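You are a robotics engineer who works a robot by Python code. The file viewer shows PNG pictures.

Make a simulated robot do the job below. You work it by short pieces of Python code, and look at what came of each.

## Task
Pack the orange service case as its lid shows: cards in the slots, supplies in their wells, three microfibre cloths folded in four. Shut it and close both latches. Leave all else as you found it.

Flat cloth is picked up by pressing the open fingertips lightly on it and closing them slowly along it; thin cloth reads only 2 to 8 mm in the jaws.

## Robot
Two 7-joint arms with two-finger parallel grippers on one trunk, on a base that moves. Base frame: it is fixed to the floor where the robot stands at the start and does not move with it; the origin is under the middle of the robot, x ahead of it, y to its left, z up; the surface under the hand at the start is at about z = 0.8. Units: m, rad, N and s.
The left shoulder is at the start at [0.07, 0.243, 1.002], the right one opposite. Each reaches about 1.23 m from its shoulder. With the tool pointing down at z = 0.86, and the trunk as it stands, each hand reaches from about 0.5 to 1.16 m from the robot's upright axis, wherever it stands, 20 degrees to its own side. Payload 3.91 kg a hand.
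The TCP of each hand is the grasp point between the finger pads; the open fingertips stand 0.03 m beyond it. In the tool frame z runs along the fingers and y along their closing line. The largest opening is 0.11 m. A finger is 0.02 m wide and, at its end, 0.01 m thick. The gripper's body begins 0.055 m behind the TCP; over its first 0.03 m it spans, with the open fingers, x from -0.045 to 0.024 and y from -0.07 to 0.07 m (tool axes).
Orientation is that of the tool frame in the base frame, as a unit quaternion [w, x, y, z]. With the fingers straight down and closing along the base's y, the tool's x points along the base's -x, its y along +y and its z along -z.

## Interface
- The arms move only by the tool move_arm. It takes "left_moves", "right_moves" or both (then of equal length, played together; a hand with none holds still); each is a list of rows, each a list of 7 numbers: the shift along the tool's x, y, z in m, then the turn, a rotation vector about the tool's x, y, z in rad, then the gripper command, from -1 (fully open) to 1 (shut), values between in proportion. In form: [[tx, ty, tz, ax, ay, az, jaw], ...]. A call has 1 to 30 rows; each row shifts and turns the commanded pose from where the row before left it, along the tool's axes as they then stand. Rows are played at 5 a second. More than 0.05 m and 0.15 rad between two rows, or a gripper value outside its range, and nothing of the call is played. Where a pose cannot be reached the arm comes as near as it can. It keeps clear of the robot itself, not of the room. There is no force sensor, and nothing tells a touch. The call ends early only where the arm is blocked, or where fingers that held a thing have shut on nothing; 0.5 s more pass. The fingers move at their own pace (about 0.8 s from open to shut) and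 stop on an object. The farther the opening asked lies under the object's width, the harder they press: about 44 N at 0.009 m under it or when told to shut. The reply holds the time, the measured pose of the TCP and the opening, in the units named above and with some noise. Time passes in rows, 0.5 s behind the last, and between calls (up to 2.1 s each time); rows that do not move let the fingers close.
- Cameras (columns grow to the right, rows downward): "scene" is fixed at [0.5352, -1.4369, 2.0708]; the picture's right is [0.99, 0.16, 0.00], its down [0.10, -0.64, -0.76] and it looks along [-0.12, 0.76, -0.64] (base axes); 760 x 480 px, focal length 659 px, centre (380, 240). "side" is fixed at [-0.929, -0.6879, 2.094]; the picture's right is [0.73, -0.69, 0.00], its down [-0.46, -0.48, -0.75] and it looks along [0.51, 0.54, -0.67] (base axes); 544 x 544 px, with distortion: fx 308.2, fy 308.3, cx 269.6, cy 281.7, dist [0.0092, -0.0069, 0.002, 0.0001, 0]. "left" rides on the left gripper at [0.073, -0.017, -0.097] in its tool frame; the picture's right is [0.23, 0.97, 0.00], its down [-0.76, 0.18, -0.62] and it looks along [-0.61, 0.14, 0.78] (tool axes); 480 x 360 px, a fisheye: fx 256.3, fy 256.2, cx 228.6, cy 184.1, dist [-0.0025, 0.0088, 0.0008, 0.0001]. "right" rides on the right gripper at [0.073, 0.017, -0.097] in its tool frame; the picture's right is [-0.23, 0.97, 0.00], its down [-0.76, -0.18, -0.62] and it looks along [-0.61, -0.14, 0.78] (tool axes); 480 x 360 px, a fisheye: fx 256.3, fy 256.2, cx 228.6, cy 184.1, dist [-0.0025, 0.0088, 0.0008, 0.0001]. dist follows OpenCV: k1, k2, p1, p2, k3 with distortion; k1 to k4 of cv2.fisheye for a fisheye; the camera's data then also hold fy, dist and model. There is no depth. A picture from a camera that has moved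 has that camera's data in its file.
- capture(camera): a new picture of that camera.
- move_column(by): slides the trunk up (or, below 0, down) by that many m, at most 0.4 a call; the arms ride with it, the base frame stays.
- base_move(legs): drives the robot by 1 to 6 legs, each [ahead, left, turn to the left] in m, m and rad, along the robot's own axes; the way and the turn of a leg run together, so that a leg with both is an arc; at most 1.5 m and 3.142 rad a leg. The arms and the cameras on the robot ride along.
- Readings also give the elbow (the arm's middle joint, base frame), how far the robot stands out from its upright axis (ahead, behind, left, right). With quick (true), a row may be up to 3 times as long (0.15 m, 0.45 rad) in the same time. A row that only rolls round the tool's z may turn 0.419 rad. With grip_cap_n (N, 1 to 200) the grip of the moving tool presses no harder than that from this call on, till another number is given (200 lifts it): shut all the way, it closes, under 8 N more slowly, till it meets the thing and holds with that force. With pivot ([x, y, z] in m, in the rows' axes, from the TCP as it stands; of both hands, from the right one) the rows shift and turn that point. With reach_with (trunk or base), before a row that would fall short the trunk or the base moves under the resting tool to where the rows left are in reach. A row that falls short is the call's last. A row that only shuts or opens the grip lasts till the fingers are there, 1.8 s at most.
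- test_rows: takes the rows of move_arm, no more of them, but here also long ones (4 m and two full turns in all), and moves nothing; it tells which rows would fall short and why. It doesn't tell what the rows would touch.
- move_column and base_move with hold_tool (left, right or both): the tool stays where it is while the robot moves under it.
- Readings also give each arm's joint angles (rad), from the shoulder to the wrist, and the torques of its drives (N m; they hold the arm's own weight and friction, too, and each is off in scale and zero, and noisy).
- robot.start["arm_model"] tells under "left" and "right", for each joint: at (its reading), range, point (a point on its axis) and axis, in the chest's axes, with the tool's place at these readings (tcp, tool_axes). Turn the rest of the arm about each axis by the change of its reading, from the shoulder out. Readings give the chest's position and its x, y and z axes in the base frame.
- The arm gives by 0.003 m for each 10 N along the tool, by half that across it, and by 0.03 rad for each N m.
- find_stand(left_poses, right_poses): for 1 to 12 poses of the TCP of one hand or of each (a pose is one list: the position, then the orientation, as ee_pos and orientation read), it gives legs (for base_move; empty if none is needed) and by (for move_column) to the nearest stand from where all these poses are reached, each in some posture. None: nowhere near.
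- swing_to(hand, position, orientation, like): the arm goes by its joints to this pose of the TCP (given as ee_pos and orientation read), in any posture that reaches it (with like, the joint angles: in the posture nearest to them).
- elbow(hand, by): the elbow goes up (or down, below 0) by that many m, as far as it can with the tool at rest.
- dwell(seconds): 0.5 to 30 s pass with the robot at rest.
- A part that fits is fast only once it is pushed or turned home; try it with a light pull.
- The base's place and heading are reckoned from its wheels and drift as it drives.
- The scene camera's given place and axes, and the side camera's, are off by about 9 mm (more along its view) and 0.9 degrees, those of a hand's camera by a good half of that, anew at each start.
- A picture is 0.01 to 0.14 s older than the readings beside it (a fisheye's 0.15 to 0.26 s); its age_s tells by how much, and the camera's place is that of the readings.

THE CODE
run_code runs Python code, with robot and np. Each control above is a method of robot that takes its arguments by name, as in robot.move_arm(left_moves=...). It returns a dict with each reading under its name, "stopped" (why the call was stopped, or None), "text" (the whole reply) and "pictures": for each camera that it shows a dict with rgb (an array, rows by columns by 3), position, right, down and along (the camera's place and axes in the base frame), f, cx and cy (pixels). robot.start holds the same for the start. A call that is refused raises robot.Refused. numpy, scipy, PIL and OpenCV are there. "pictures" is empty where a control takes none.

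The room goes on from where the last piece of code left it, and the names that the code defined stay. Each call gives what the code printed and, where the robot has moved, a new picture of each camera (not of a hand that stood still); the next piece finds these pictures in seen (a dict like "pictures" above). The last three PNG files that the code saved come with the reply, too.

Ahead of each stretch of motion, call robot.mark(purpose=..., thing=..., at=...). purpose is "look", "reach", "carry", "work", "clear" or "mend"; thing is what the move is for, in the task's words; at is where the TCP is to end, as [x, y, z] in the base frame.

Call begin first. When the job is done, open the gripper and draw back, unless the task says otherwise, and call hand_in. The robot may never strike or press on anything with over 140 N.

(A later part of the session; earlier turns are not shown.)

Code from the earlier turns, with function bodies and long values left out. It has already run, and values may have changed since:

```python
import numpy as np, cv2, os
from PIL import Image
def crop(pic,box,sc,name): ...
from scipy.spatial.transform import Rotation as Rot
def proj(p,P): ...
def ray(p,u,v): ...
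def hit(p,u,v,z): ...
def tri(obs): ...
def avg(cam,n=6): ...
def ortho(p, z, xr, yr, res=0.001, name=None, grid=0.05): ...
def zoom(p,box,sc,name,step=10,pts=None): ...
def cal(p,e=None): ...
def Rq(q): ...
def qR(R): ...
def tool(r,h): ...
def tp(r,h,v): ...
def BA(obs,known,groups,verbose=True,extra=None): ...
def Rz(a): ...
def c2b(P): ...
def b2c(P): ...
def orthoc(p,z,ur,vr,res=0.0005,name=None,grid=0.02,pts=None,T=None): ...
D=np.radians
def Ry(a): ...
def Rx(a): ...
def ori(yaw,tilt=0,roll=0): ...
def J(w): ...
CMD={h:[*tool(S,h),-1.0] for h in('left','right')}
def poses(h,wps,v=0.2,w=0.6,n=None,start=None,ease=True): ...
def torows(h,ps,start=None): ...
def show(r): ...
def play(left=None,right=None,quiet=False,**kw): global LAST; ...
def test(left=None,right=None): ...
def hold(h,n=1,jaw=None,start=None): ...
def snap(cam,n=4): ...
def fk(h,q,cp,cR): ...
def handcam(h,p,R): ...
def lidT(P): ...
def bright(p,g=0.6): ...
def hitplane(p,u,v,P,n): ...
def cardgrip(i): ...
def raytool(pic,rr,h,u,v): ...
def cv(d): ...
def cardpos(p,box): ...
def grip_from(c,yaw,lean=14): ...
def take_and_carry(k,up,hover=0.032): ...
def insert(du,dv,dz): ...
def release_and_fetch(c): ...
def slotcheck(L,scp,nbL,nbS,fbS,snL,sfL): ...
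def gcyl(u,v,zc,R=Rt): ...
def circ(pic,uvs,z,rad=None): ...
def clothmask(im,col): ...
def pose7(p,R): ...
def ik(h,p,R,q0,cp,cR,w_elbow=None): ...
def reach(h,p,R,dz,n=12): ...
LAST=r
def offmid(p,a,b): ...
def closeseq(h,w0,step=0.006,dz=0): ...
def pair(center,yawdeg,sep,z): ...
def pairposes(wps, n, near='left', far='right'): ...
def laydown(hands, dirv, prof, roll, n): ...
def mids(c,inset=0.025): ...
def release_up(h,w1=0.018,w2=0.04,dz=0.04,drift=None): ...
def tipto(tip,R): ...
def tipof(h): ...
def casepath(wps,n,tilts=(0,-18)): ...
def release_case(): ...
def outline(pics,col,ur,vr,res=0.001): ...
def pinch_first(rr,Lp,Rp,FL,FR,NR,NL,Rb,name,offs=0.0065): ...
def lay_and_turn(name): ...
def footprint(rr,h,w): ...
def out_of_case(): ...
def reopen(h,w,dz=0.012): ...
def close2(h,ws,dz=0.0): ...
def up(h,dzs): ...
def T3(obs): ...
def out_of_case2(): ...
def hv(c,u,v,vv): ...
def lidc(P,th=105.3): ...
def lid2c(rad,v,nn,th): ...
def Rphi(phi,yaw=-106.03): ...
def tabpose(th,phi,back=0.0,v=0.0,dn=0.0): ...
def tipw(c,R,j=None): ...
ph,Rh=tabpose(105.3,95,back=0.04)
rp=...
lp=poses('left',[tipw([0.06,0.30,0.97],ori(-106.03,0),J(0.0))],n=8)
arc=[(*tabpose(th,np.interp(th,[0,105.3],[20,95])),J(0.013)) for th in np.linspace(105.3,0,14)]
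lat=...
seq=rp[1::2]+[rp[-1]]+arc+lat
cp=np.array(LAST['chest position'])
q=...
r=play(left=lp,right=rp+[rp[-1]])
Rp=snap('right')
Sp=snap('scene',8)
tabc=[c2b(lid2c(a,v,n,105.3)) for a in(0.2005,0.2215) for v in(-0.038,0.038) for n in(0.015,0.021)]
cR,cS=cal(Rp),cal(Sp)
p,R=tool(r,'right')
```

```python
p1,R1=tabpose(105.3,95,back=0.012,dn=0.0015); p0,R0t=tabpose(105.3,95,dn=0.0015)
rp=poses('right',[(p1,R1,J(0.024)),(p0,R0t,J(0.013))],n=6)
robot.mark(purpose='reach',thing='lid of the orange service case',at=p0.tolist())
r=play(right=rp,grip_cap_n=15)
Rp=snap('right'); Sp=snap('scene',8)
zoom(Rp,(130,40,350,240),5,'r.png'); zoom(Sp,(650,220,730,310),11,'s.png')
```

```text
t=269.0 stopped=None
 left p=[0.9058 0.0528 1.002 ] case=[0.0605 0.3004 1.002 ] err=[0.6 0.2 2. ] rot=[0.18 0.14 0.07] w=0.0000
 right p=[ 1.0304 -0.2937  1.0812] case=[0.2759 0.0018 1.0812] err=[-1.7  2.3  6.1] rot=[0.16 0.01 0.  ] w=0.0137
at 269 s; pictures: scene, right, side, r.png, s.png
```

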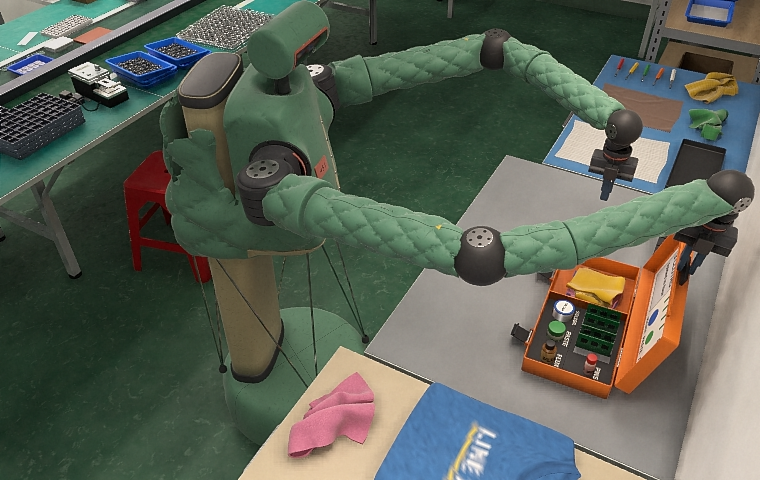

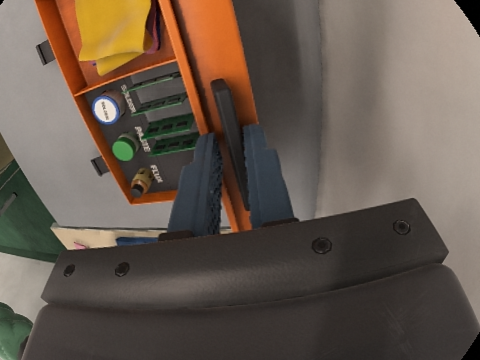

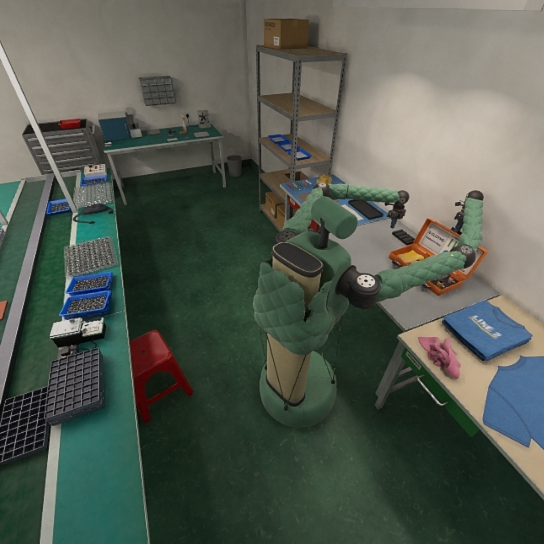

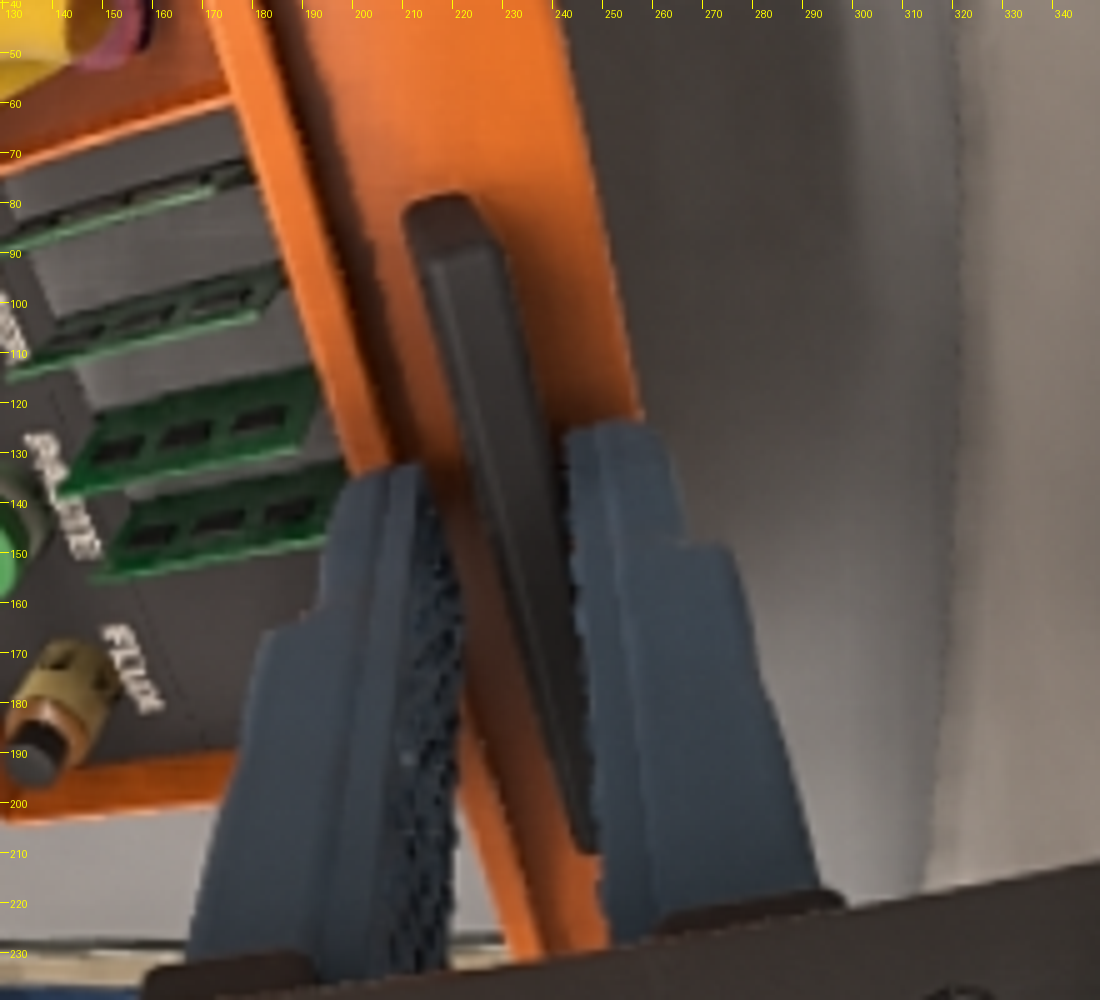

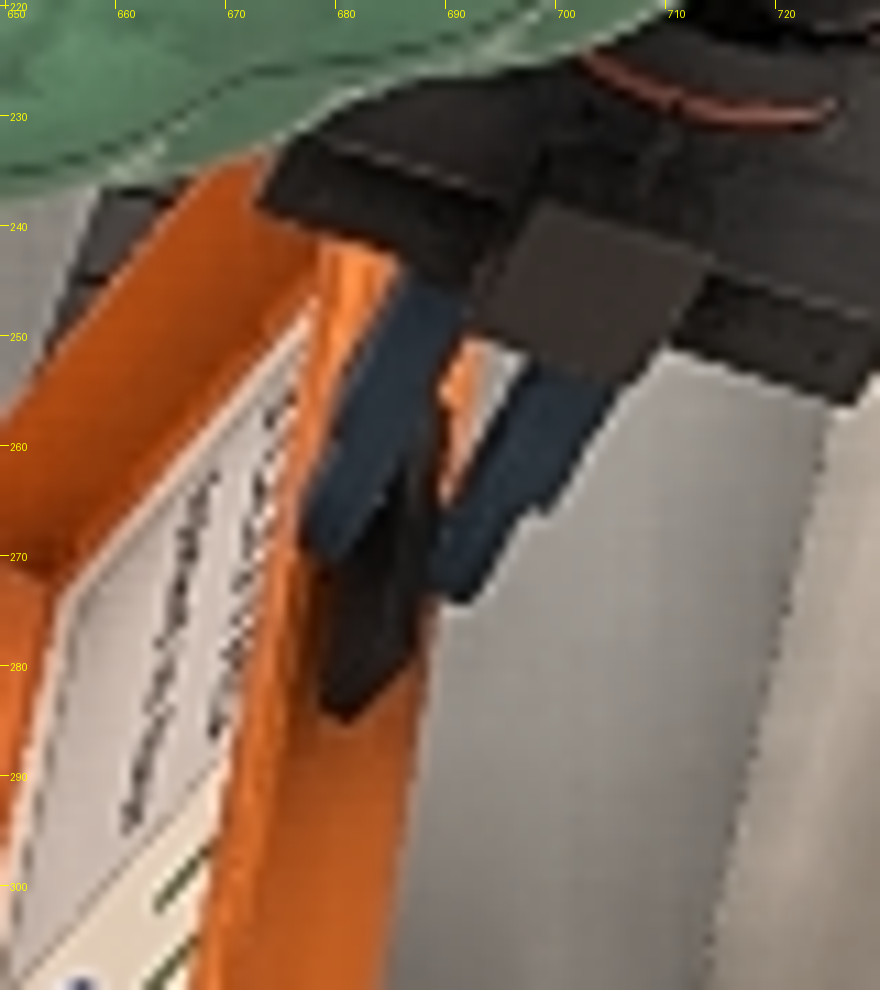

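```python
N=27; k=np.arange(N)+.5; vel=np.minimum(1,np.minimum(k/3+.1,(N-k)/7+.06)); s=np.cumsum(vel)/vel.sum()
arc=[]
for x in s:
    th=105.3*(1-x)
    p,R=tabpose(th,np.interp(th,[0,105.3],[20,95]),back=np.interp(th,[40,80],[0,0.0015]),dn=np.interp(th,[0,30,105.3],[-0.003,-0.001,0.0015]))
    arc.append((p,R,J(0.013)))
t=test(right=arc)
robot.mark(purpose='work',thing='lid of the orange service case (shut it)',at=arc[-1][0].tolist())
r=play(right=arc)
Lp=snap('left'); Rp=snap('right'); Sp=snap('scene',8); Dp=snap('side',8)
Image.fromarray(np.hstack([Lp['rgb'],Rp['rgb']])).resize((1920,720),Image.BICUBIC).save('lr.png')
zoom(Sp,(480,220,680,410),5.5,'s.png'); zoom(Dp,(370,220,480,310),9,'d.png'); print(r['right_joint angles'],r['right_elbow'])
```

```text
every row is in reach
t=274.9 stopped=None
 left p=[0.9059 0.0528 1.0017] case=[0.0606 0.3004 1.0017] err=[0.7 0.2 1.7] rot=[0.18 0.14 0.07] w=0.0000
 right p=[ 0.7278 -0.2073  0.8754] case=[-0.0388  0.0012  0.8754] err=[-0.8  1.5  3.7] rot=[-0.45 -0.15  0.18] w=0.0137
[1.995, 0.571, -2.506, 2.251, -2.862, 1.536, 0.799] [0.508, -0.516, 1.292]
at 275 s; pictures: scene, right, side, lr.png, s.png, d.png
```

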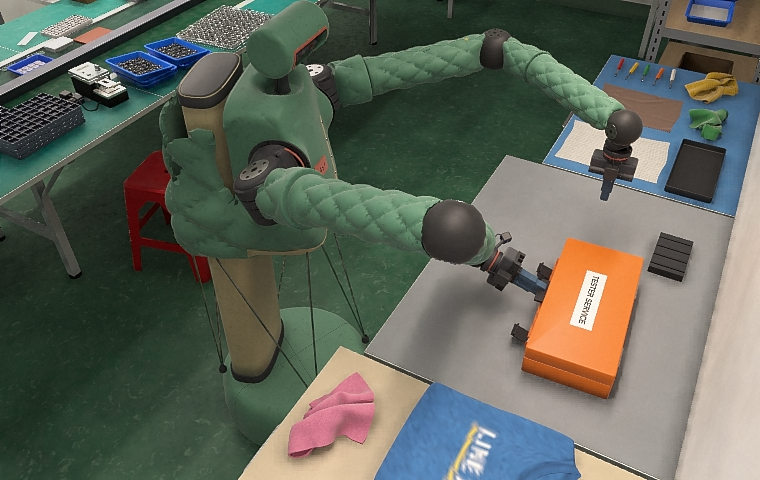

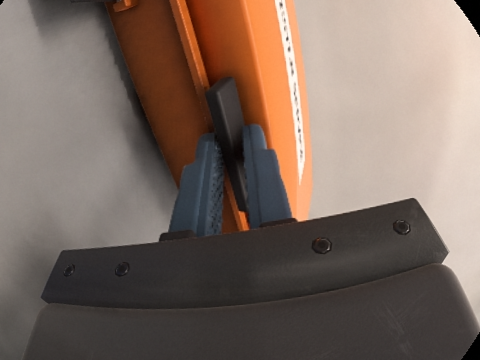

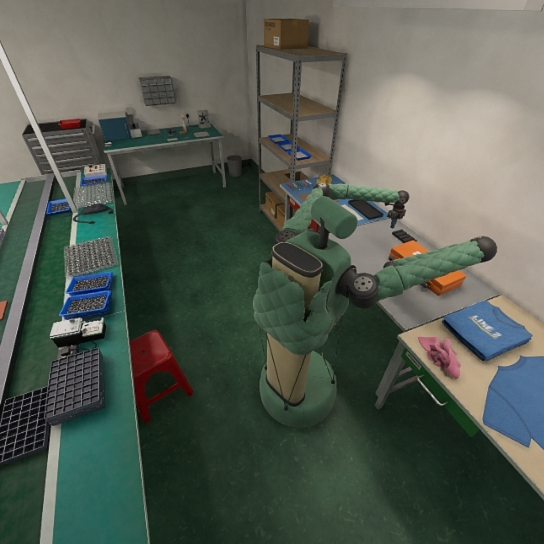

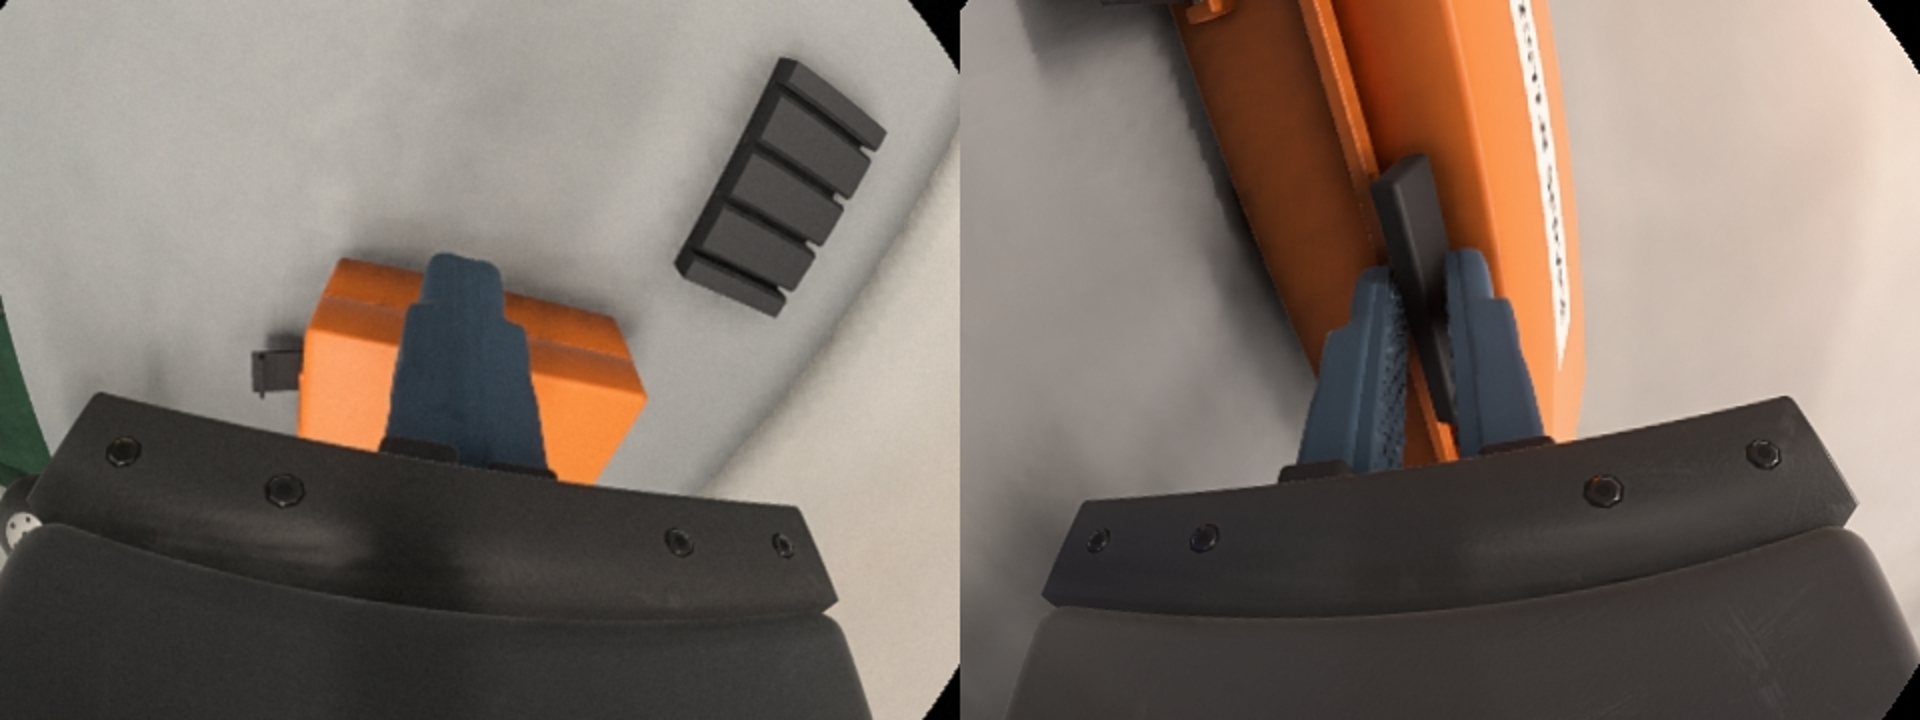

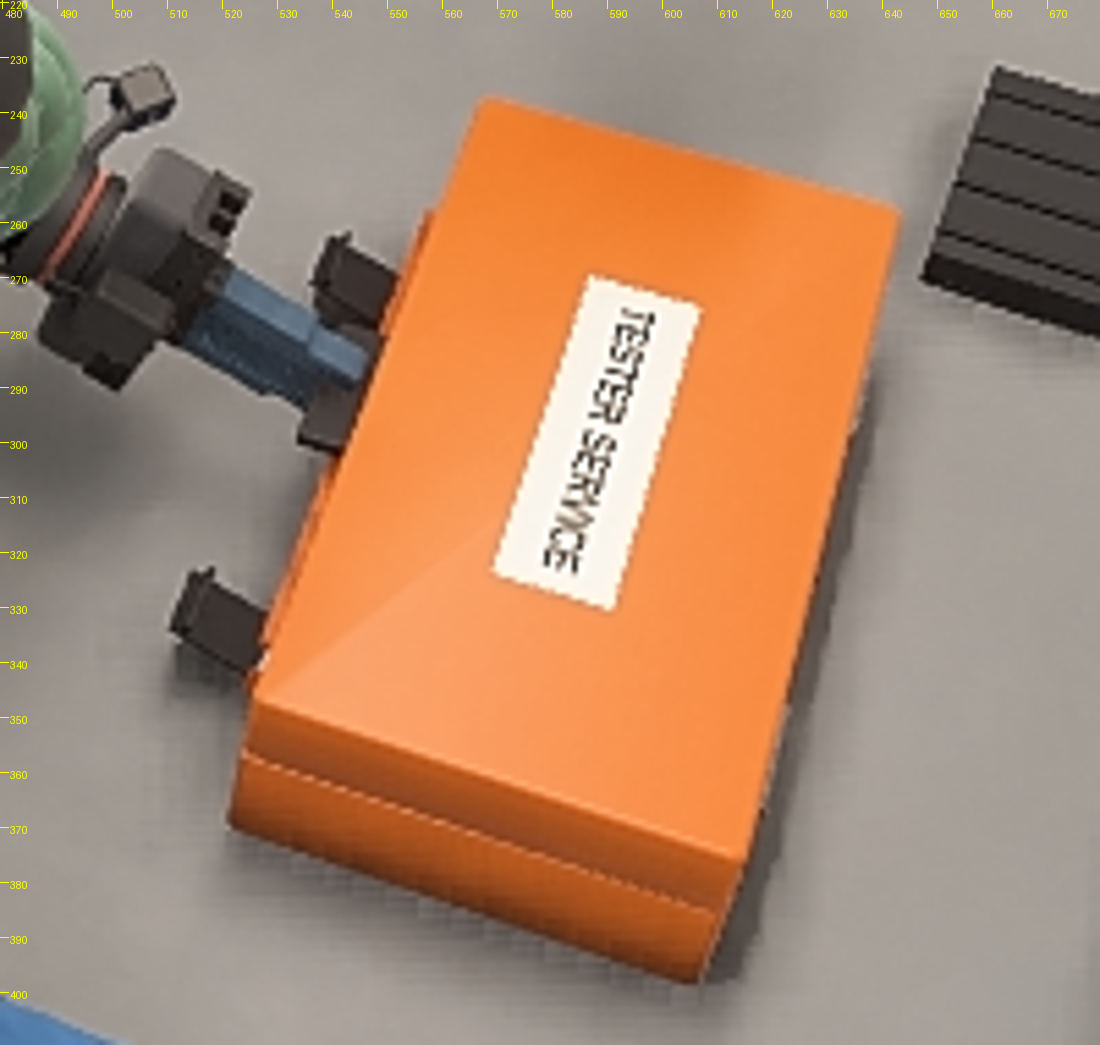

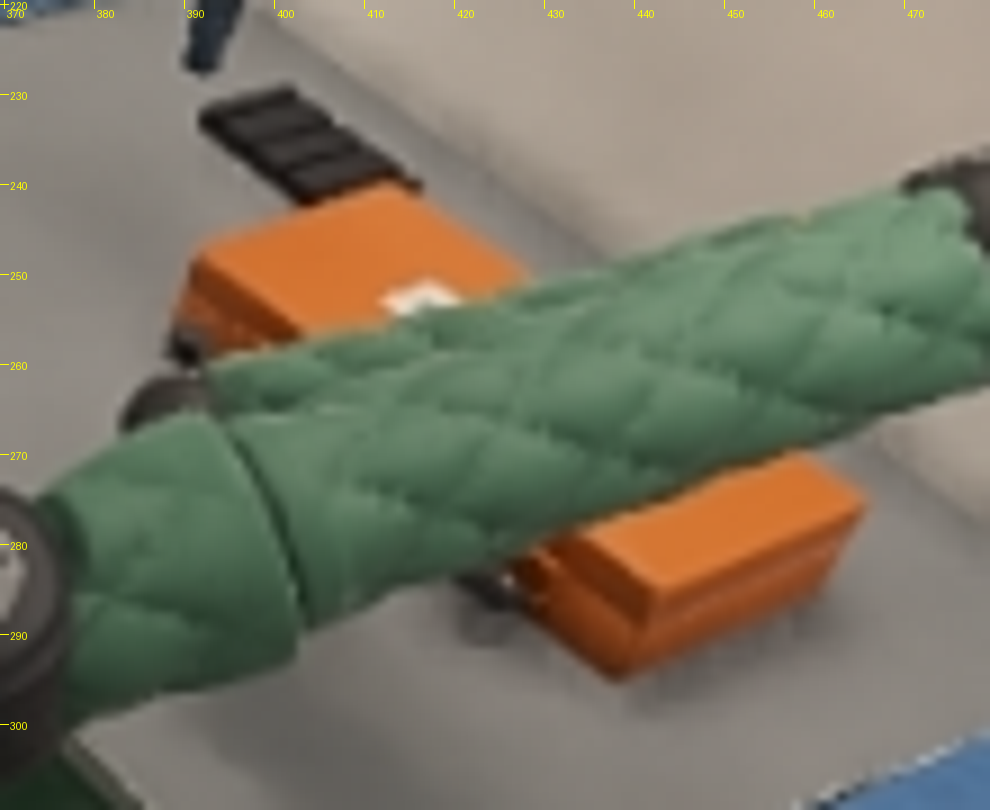

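```python
for nm,u,v,vv in [('top FR',526.2,346.5,-0.208),('top BR',615,375.8,-0.208),('top FL',567.3,237,0.208),('top BL',643,257.8,0.208),('seam FR',523.8,356.8,-0.208)]: print(nm,hv(Sp,u,v,vv))
p,R,_=CMD['right']; R40=Rphi(40)
rp=[(p-0.006*R[:,2],R,J(0.017)),(p-0.018*R[:,2],R,J(0.017))]
rp+=poses('right',[(p-0.035*R[:,2]+cv([0,-0.01,0]),Rphi(23),J(0.014)),tipw([-0.075,-0.085,0.85],Rphi(35),1),tipw([-0.067,-0.1215,0.818],R40,1)],start=rp[-1],n=10)
RLd=ori(-106.03,0)
lp=poses('left',[tipw([0.05,0.16,0.945],RLd,1),tipw([0.04,0.045,0.905],RLd,1),tipw([0.04,0.04,0.886],RLd,1)],n=10)+[tipw([0.04,0.04,0.8815],RLd,1),tipw([0.04,0.04,0.878],RLd,1)]
print(len(lp),len(rp)); t=test(left=lp,right=rp)
if 'every row' in t['text']:
    robot.mark(purpose='reach',thing='right latch of the case',at=rp[-1][0].tolist())
    r=play(left=lp,right=rp,grip_cap_n=200)
    print(r['left_joint torques'],r['right_joint torques'],r['right_joint angles'])
Lp=snap('left'); Rp=snap('right'); Sp=snap('scene',8)
def latchpts(v0,al):
    a=D(al); return [c2b([-0.0093-rho*np.cos(a),v0+dv,0.8225+rho*np.sin(a)]) for rho in(0,0.042) for dv in(-0.018,0.018)]
zoom(cal(Rp),(130,40,350,240),5,'r.png',pts=latchpts(-0.12,13)); zoom(cal(Sp),(470,290,560,370),11,'s.png',pts=latchpts(-0.12,13))
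```

```text
top FR [-0.0002 -0.208   0.8849]
top BR [ 0.1972 -0.208   0.8845]
top FL [-0.0008  0.208   0.8856]
top BL [0.197  0.208  0.8841]
seam FR [-0.0007 -0.208   0.8479]
12 12
every row is in reach
t=278.4 stopped=None
 left p=[ 0.8148 -0.192   0.9162] case=[0.0406 0.04   0.9162] err=[ 0.6 -0.2  8.2] rot=[0.02 0.16 0.07] w=0.0000
 right p=[ 0.6447 -0.31    0.8395] case=[-0.0903 -0.1204  0.8395] err=[0.  1.1 2.2] rot=[-0.13  0.05 -0.02] w=0.0000
[44.42, -2.04, 14.82, -2.76, 0.24, 0.55, 0.11] [30.83, -1.98, 13.12, 4.4, -0.97, -0.06, 0.16] [1.758, 1.082, -2.189, 2.382, -2.759, 1.365, 0.312]
at 278 s; pictures: scene, right, left, side, r.png, s.png
```

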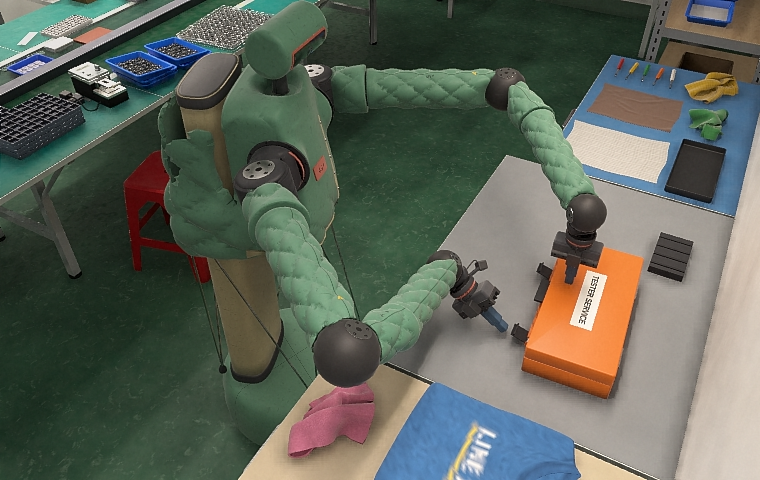

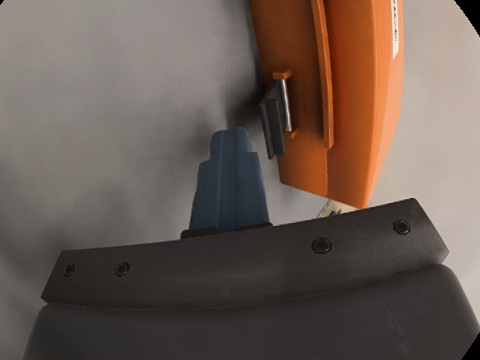

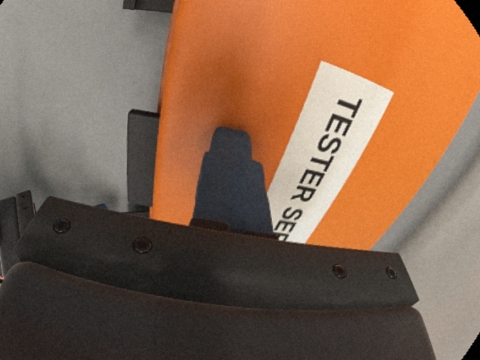

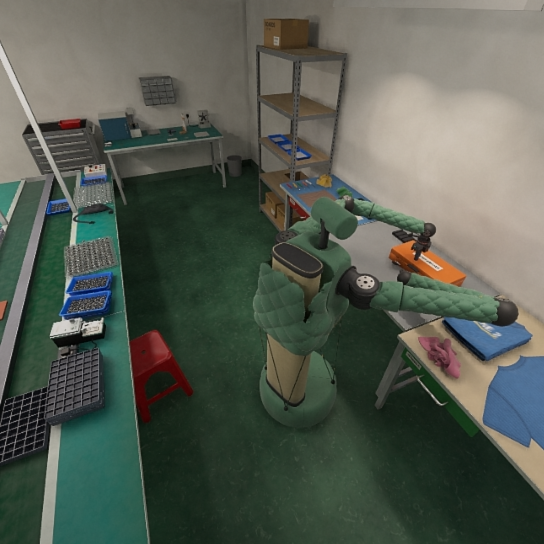

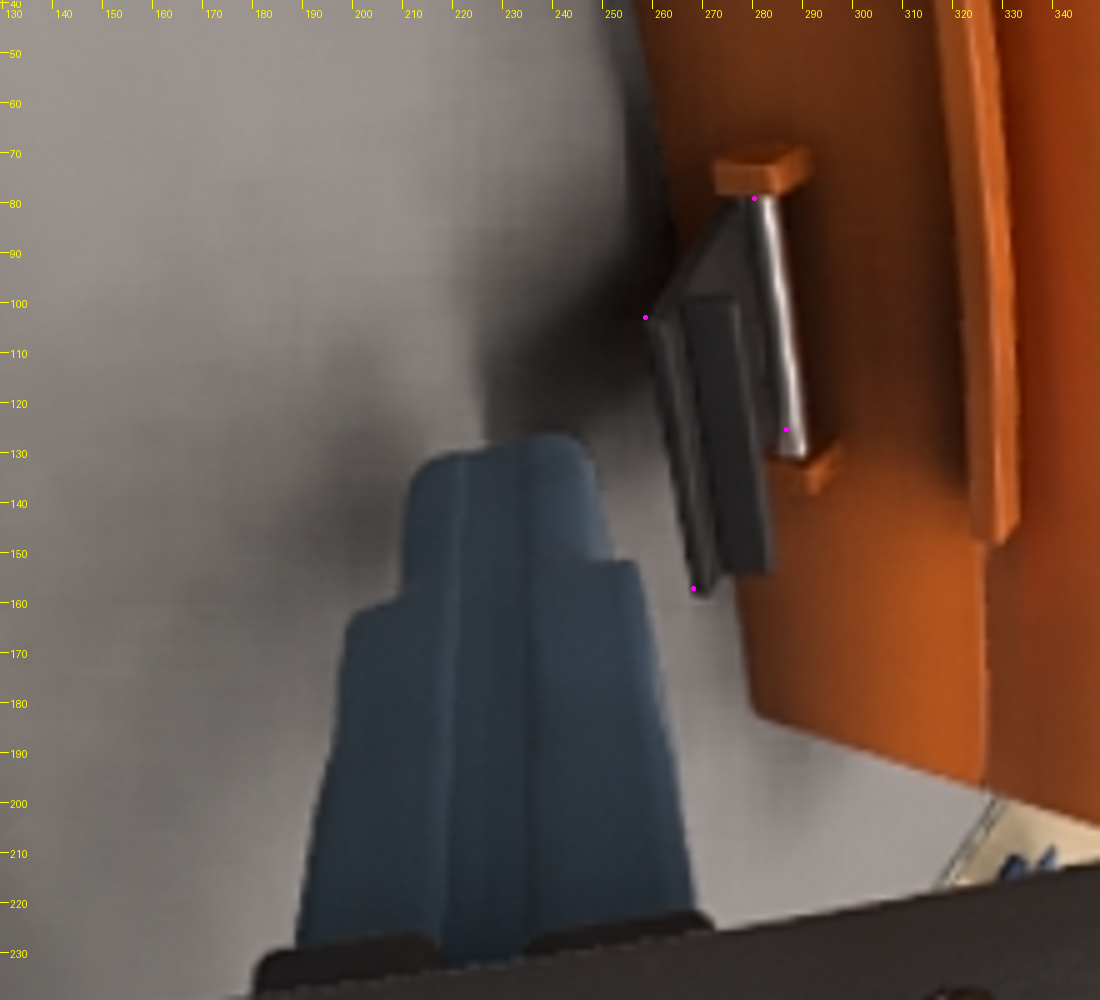

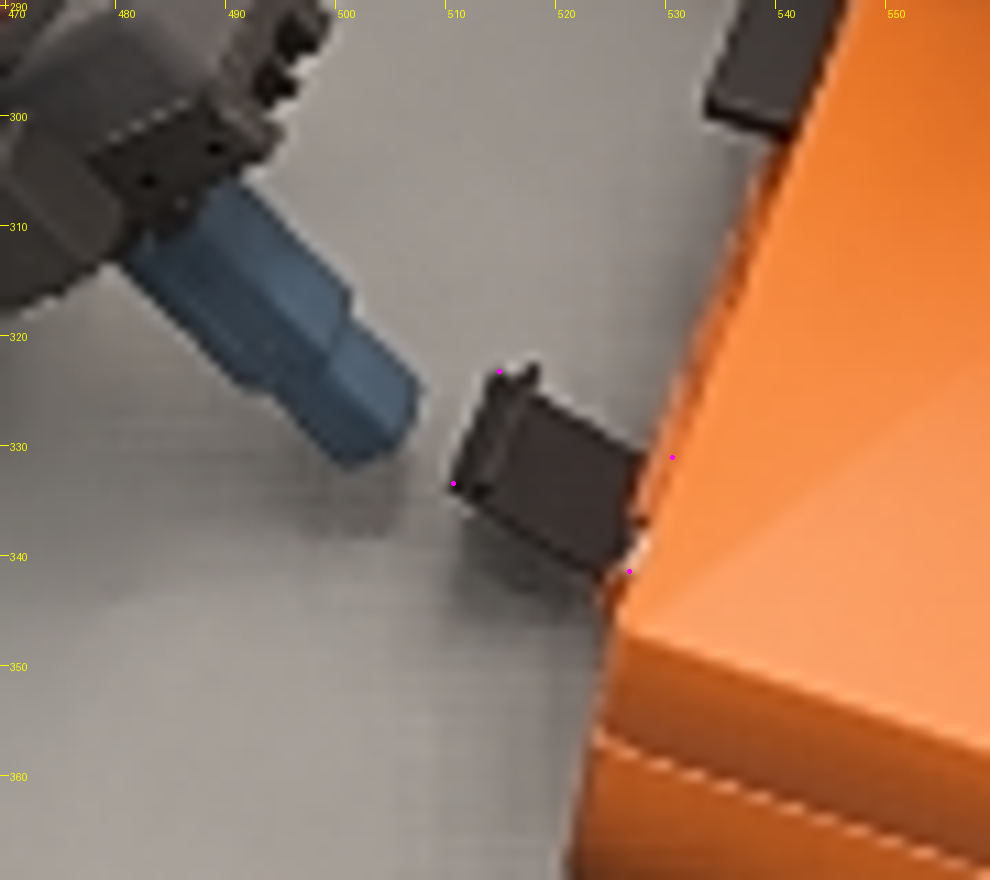

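```python
def stroke(v0,endu=-0.0125):
    pts=[(-0.056,0.812),(-0.047,0.8125),(-0.0455,0.821),(-0.0423,0.8305),(-0.0349,0.839),(-0.0251,0.8442),(-0.0169,0.8458),(endu,0.846)]
    return poses('right',[tipw([u,v0,z],R40,1) for u,z in pts],n=13)
rp=stroke(-0.1212); t=test(right=rp)
robot.mark(purpose='work',thing='right latch of the case (close it)',at=rp[-1][0].tolist())
r=play(right=rp); print(r['left_joint torques'],r['right_joint torques'])
Rp=snap('right'); Sp=snap('scene',8)
zoom(cal(Rp),(130,40,350,240),5,'r.png',pts=latchpts(-0.12,90)); zoom(cal(Sp),(470,290,560,370),11,'s.png',pts=latchpts(-0.12,90))
```

```text
every row is in reach
t=281.3 stopped=None
 left p=[ 0.8147 -0.1921  0.9162] case=[0.0406 0.0399 0.9162] err=[ 0.5 -0.3  8.2] rot=[-0.23  0.11  0.07] w=0.0000
 right p=[ 0.6921 -0.323   0.8669] case=[-0.0411 -0.1198  0.8669] err=[-5.   2.9  1.6] rot=[ 0.42 -0.03 -0.01] w=0.0000
[46.33, -2.62, 15.72, 0.4, 0.36, 0.06, -0.29] [38.03, -3.03, 17.66, -6.01, -3.41, 0.62, 0.11]
at 281 s; pictures: scene, right, side, r.png, s.png
```

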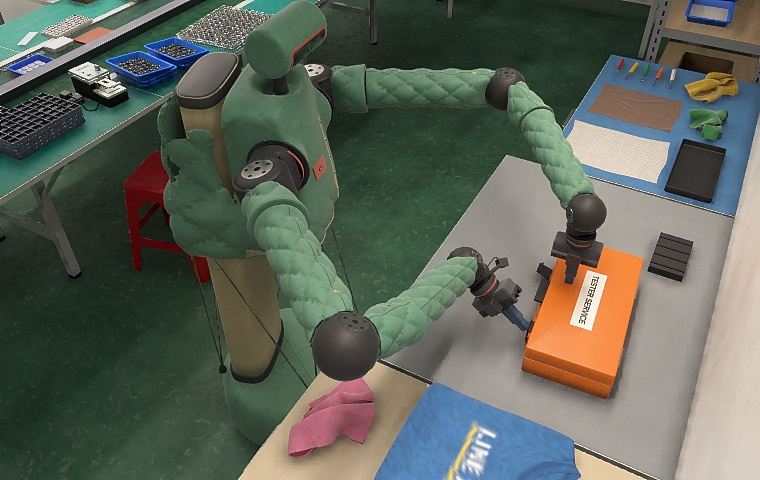

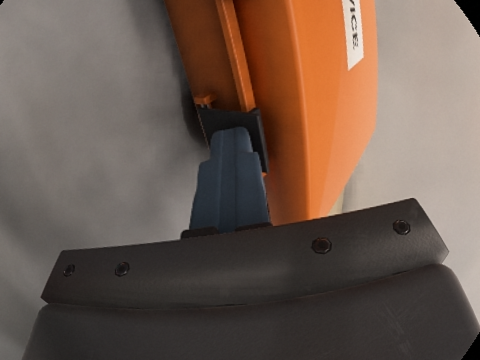

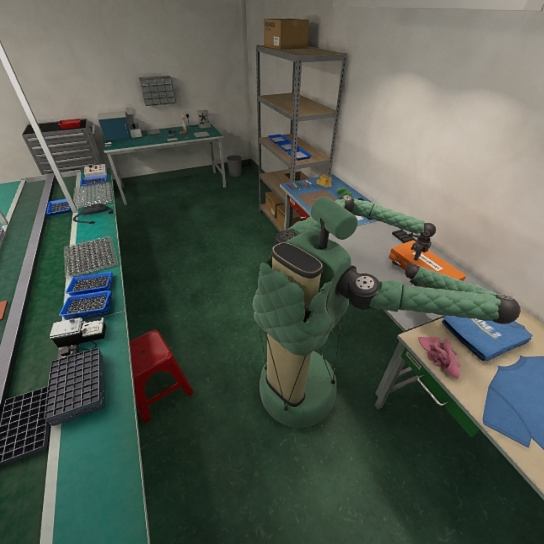

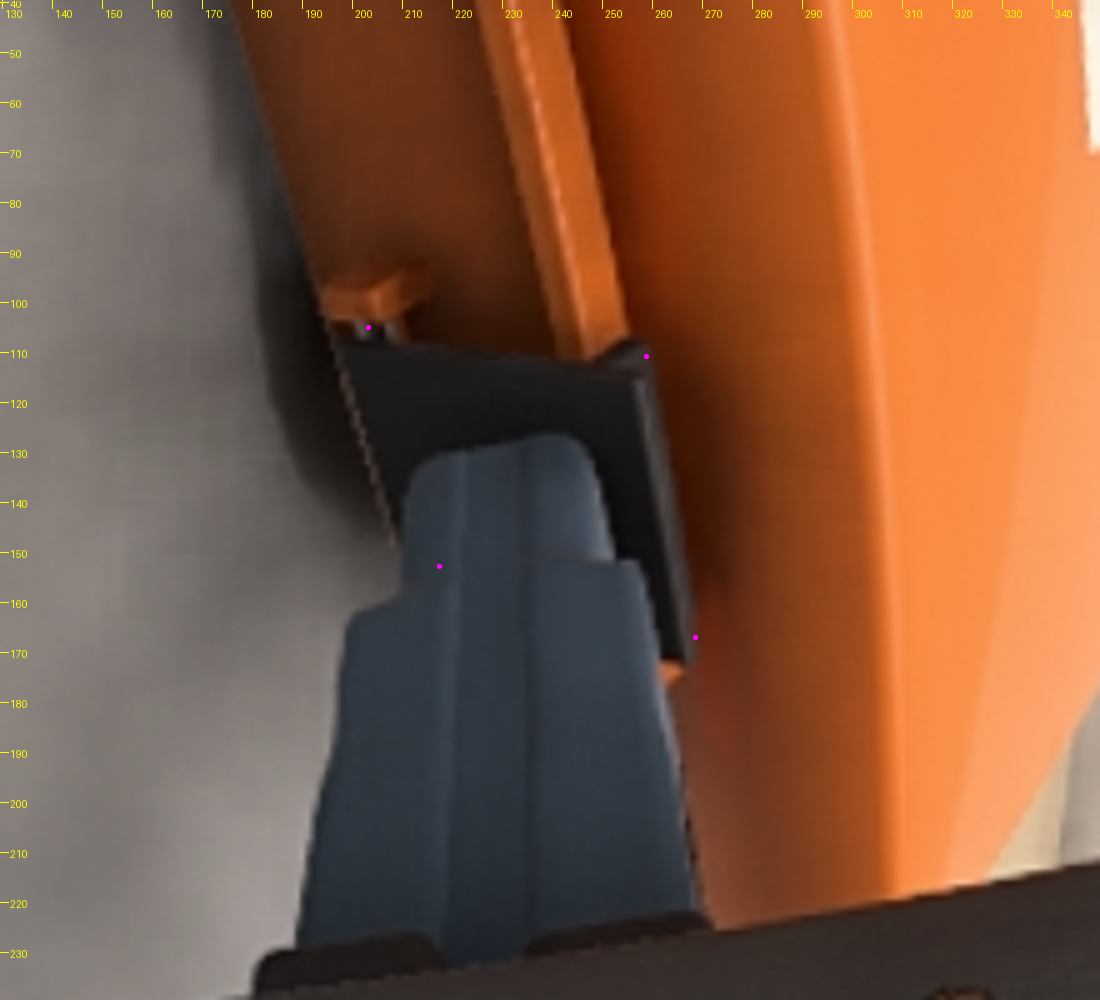

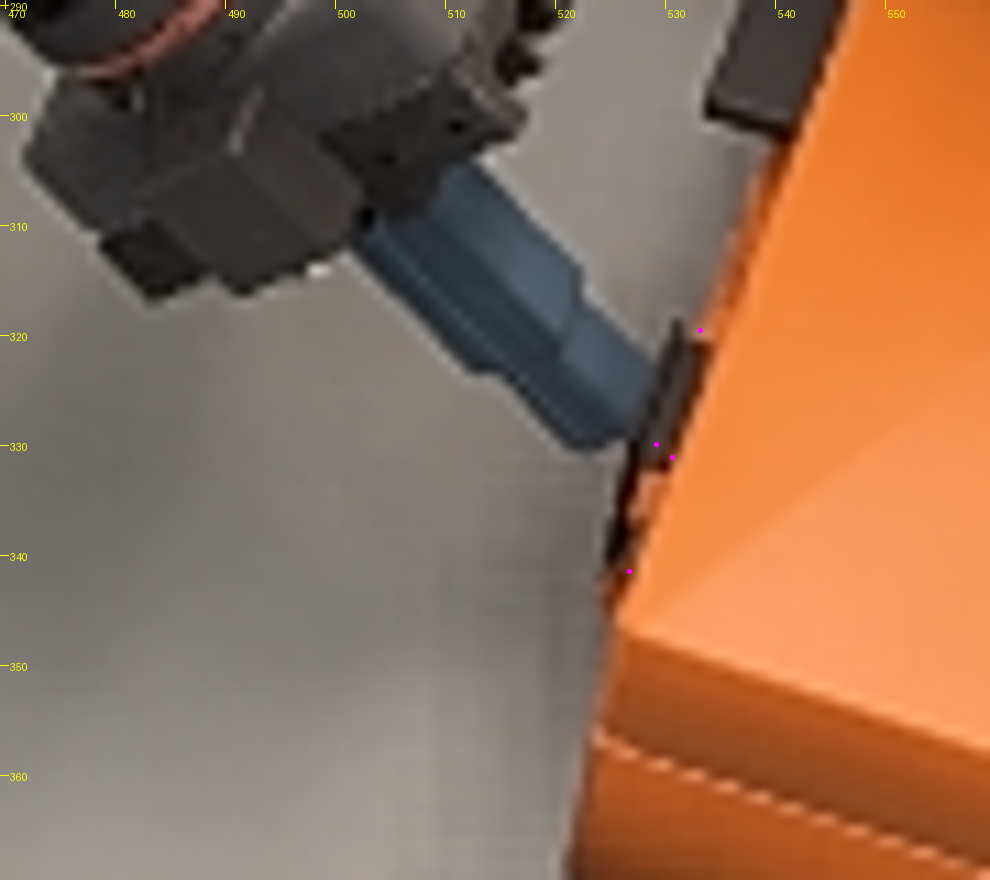

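```python
Image.fromarray(Rp['rgb']).crop((185,85,285,185)).resize((1000,1000),Image.BICUBIC).point(lambda x:int(255*(x/255)**0.6)).save('z.png')
for nm,u,v in [('outer bottom',197.0,108.3),('outer top',256,115),('top inner',259,113),('hook tip top',258,107.5),('hook tip',254.5,107.3),('pivot',203.5,105),('ridge outer top',246.5,111.5),('ridge wall',254,106),('ridge outer bot',241,111)]:
    print(nm,hv(Rp,u,v,-0.102))
```

```text
outer bottom [-0.0143 -0.102   0.8219]
outer top [-0.014 -0.102  0.866]
top inner [-0.0115 -0.102   0.8661]
hook tip top [-0.0056 -0.102   0.8614]
hook tip [-0.0059 -0.102   0.8593]
pivot [-0.0093 -0.102   0.8227]
ridge outer top [-0.0117 -0.102   0.8582]
ridge wall [-0.0044 -0.102   0.8579]
ridge outer bot [-0.0119 -0.102   0.8546]
at 281 s; pictures: z.png
```

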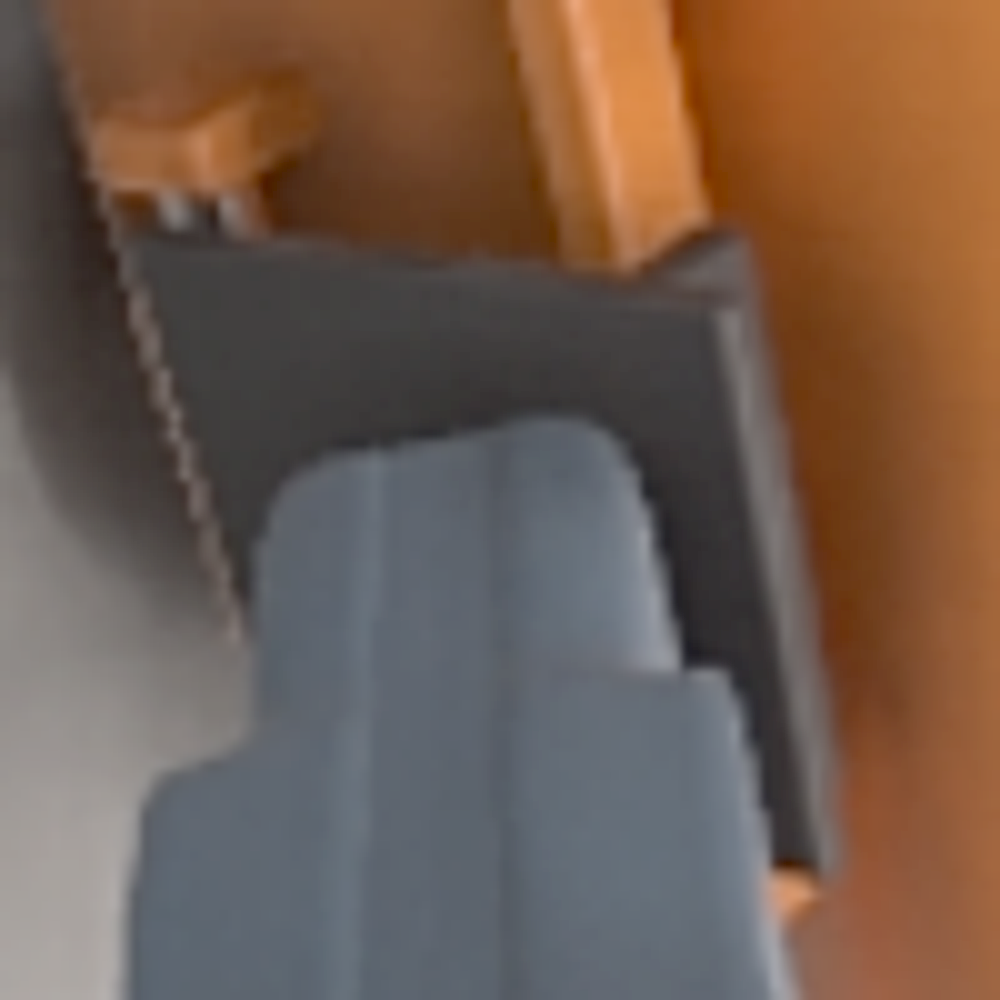

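```python
print(proj(cal(Sp),np.array(latchpts(0.12,13))))
pr=proj(cal(Sp),np.array(latchpts(0.12,13)))
assert np.abs(pr[2]-[536.5,272]).max()<2.5 and np.abs(pr[3]-[540,263]).max()<2.5
ap=poses('right',[tipw([-0.045,-0.115,0.849],R40,1),tipw([-0.072,-0.04,0.842],R40,1),tipw([-0.078,0.08,0.826],R40,1),tipw([-0.068,0.1188,0.816],R40,1)],n=11)
keep=list(CMD['right']); CMD['right']=list(ap[-1]); st=stroke(0.1188); CMD['right']=keep
t=test(right=ap+st)
if 'every row' in t['text']:
    robot.mark(purpose='reach',thing='left latch of the case',at=ap[-1][0].tolist())
    r=play(right=ap)
    if not r['stopped']:
        robot.mark(purpose='work',thing='left latch of the case (close it)',at=st[-1][0].tolist())
        r=play(right=st); print(r['left_joint torques'],r['right_joint torques'])
Rp=snap('right'); Sp=snap('scene',8)
zoom(cal(Rp),(130,40,350,240),5,'r.png',pts=latchpts(0.12,90)); zoom(cal(Sp),(490,240,590,370),8,'s.png')
```

```text
[[550.8768 277.8547]
 [554.115  269.3277]
 [536.2602 270.9004]
 [539.6869 262.5021]]
every row is in reach
t=283.8 stopped=None
 left p=[ 0.8148 -0.1921  0.9162] case=[0.0407 0.0399 0.9162] err=[ 0.6 -0.3  8.2] rot=[0.02 0.16 0.07] w=0.0000
 right p=[ 0.7094 -0.0776  0.8375] case=[-0.0923  0.1208  0.8375] err=[-0.7  2.3  2.2] rot=[-0.11 -0.12 -0.03] w=0.0000
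t=286.8 stopped=None
 left p=[ 0.8148 -0.1921  0.9162] case=[0.0407 0.0399 0.9162] err=[ 0.6 -0.3  8.2] rot=[-0.07  0.09  0.07] w=0.0000
 right p=[ 0.759  -0.0922  0.8673] case=[-0.0405  0.1205  0.8673] err=[-4.4  3.   2. ] rot=[ 0.15 -0.04 -0.09] w=0.0000
[46.51, -5.53, 16.84, 0.41, 0.17, 0.03, -0.14] [48.0, 5.01, 16.43, -4.98, -2.45, 0.82, 0.09]
at 287 s; pictures: scene, right, side, r.png, s.png
```

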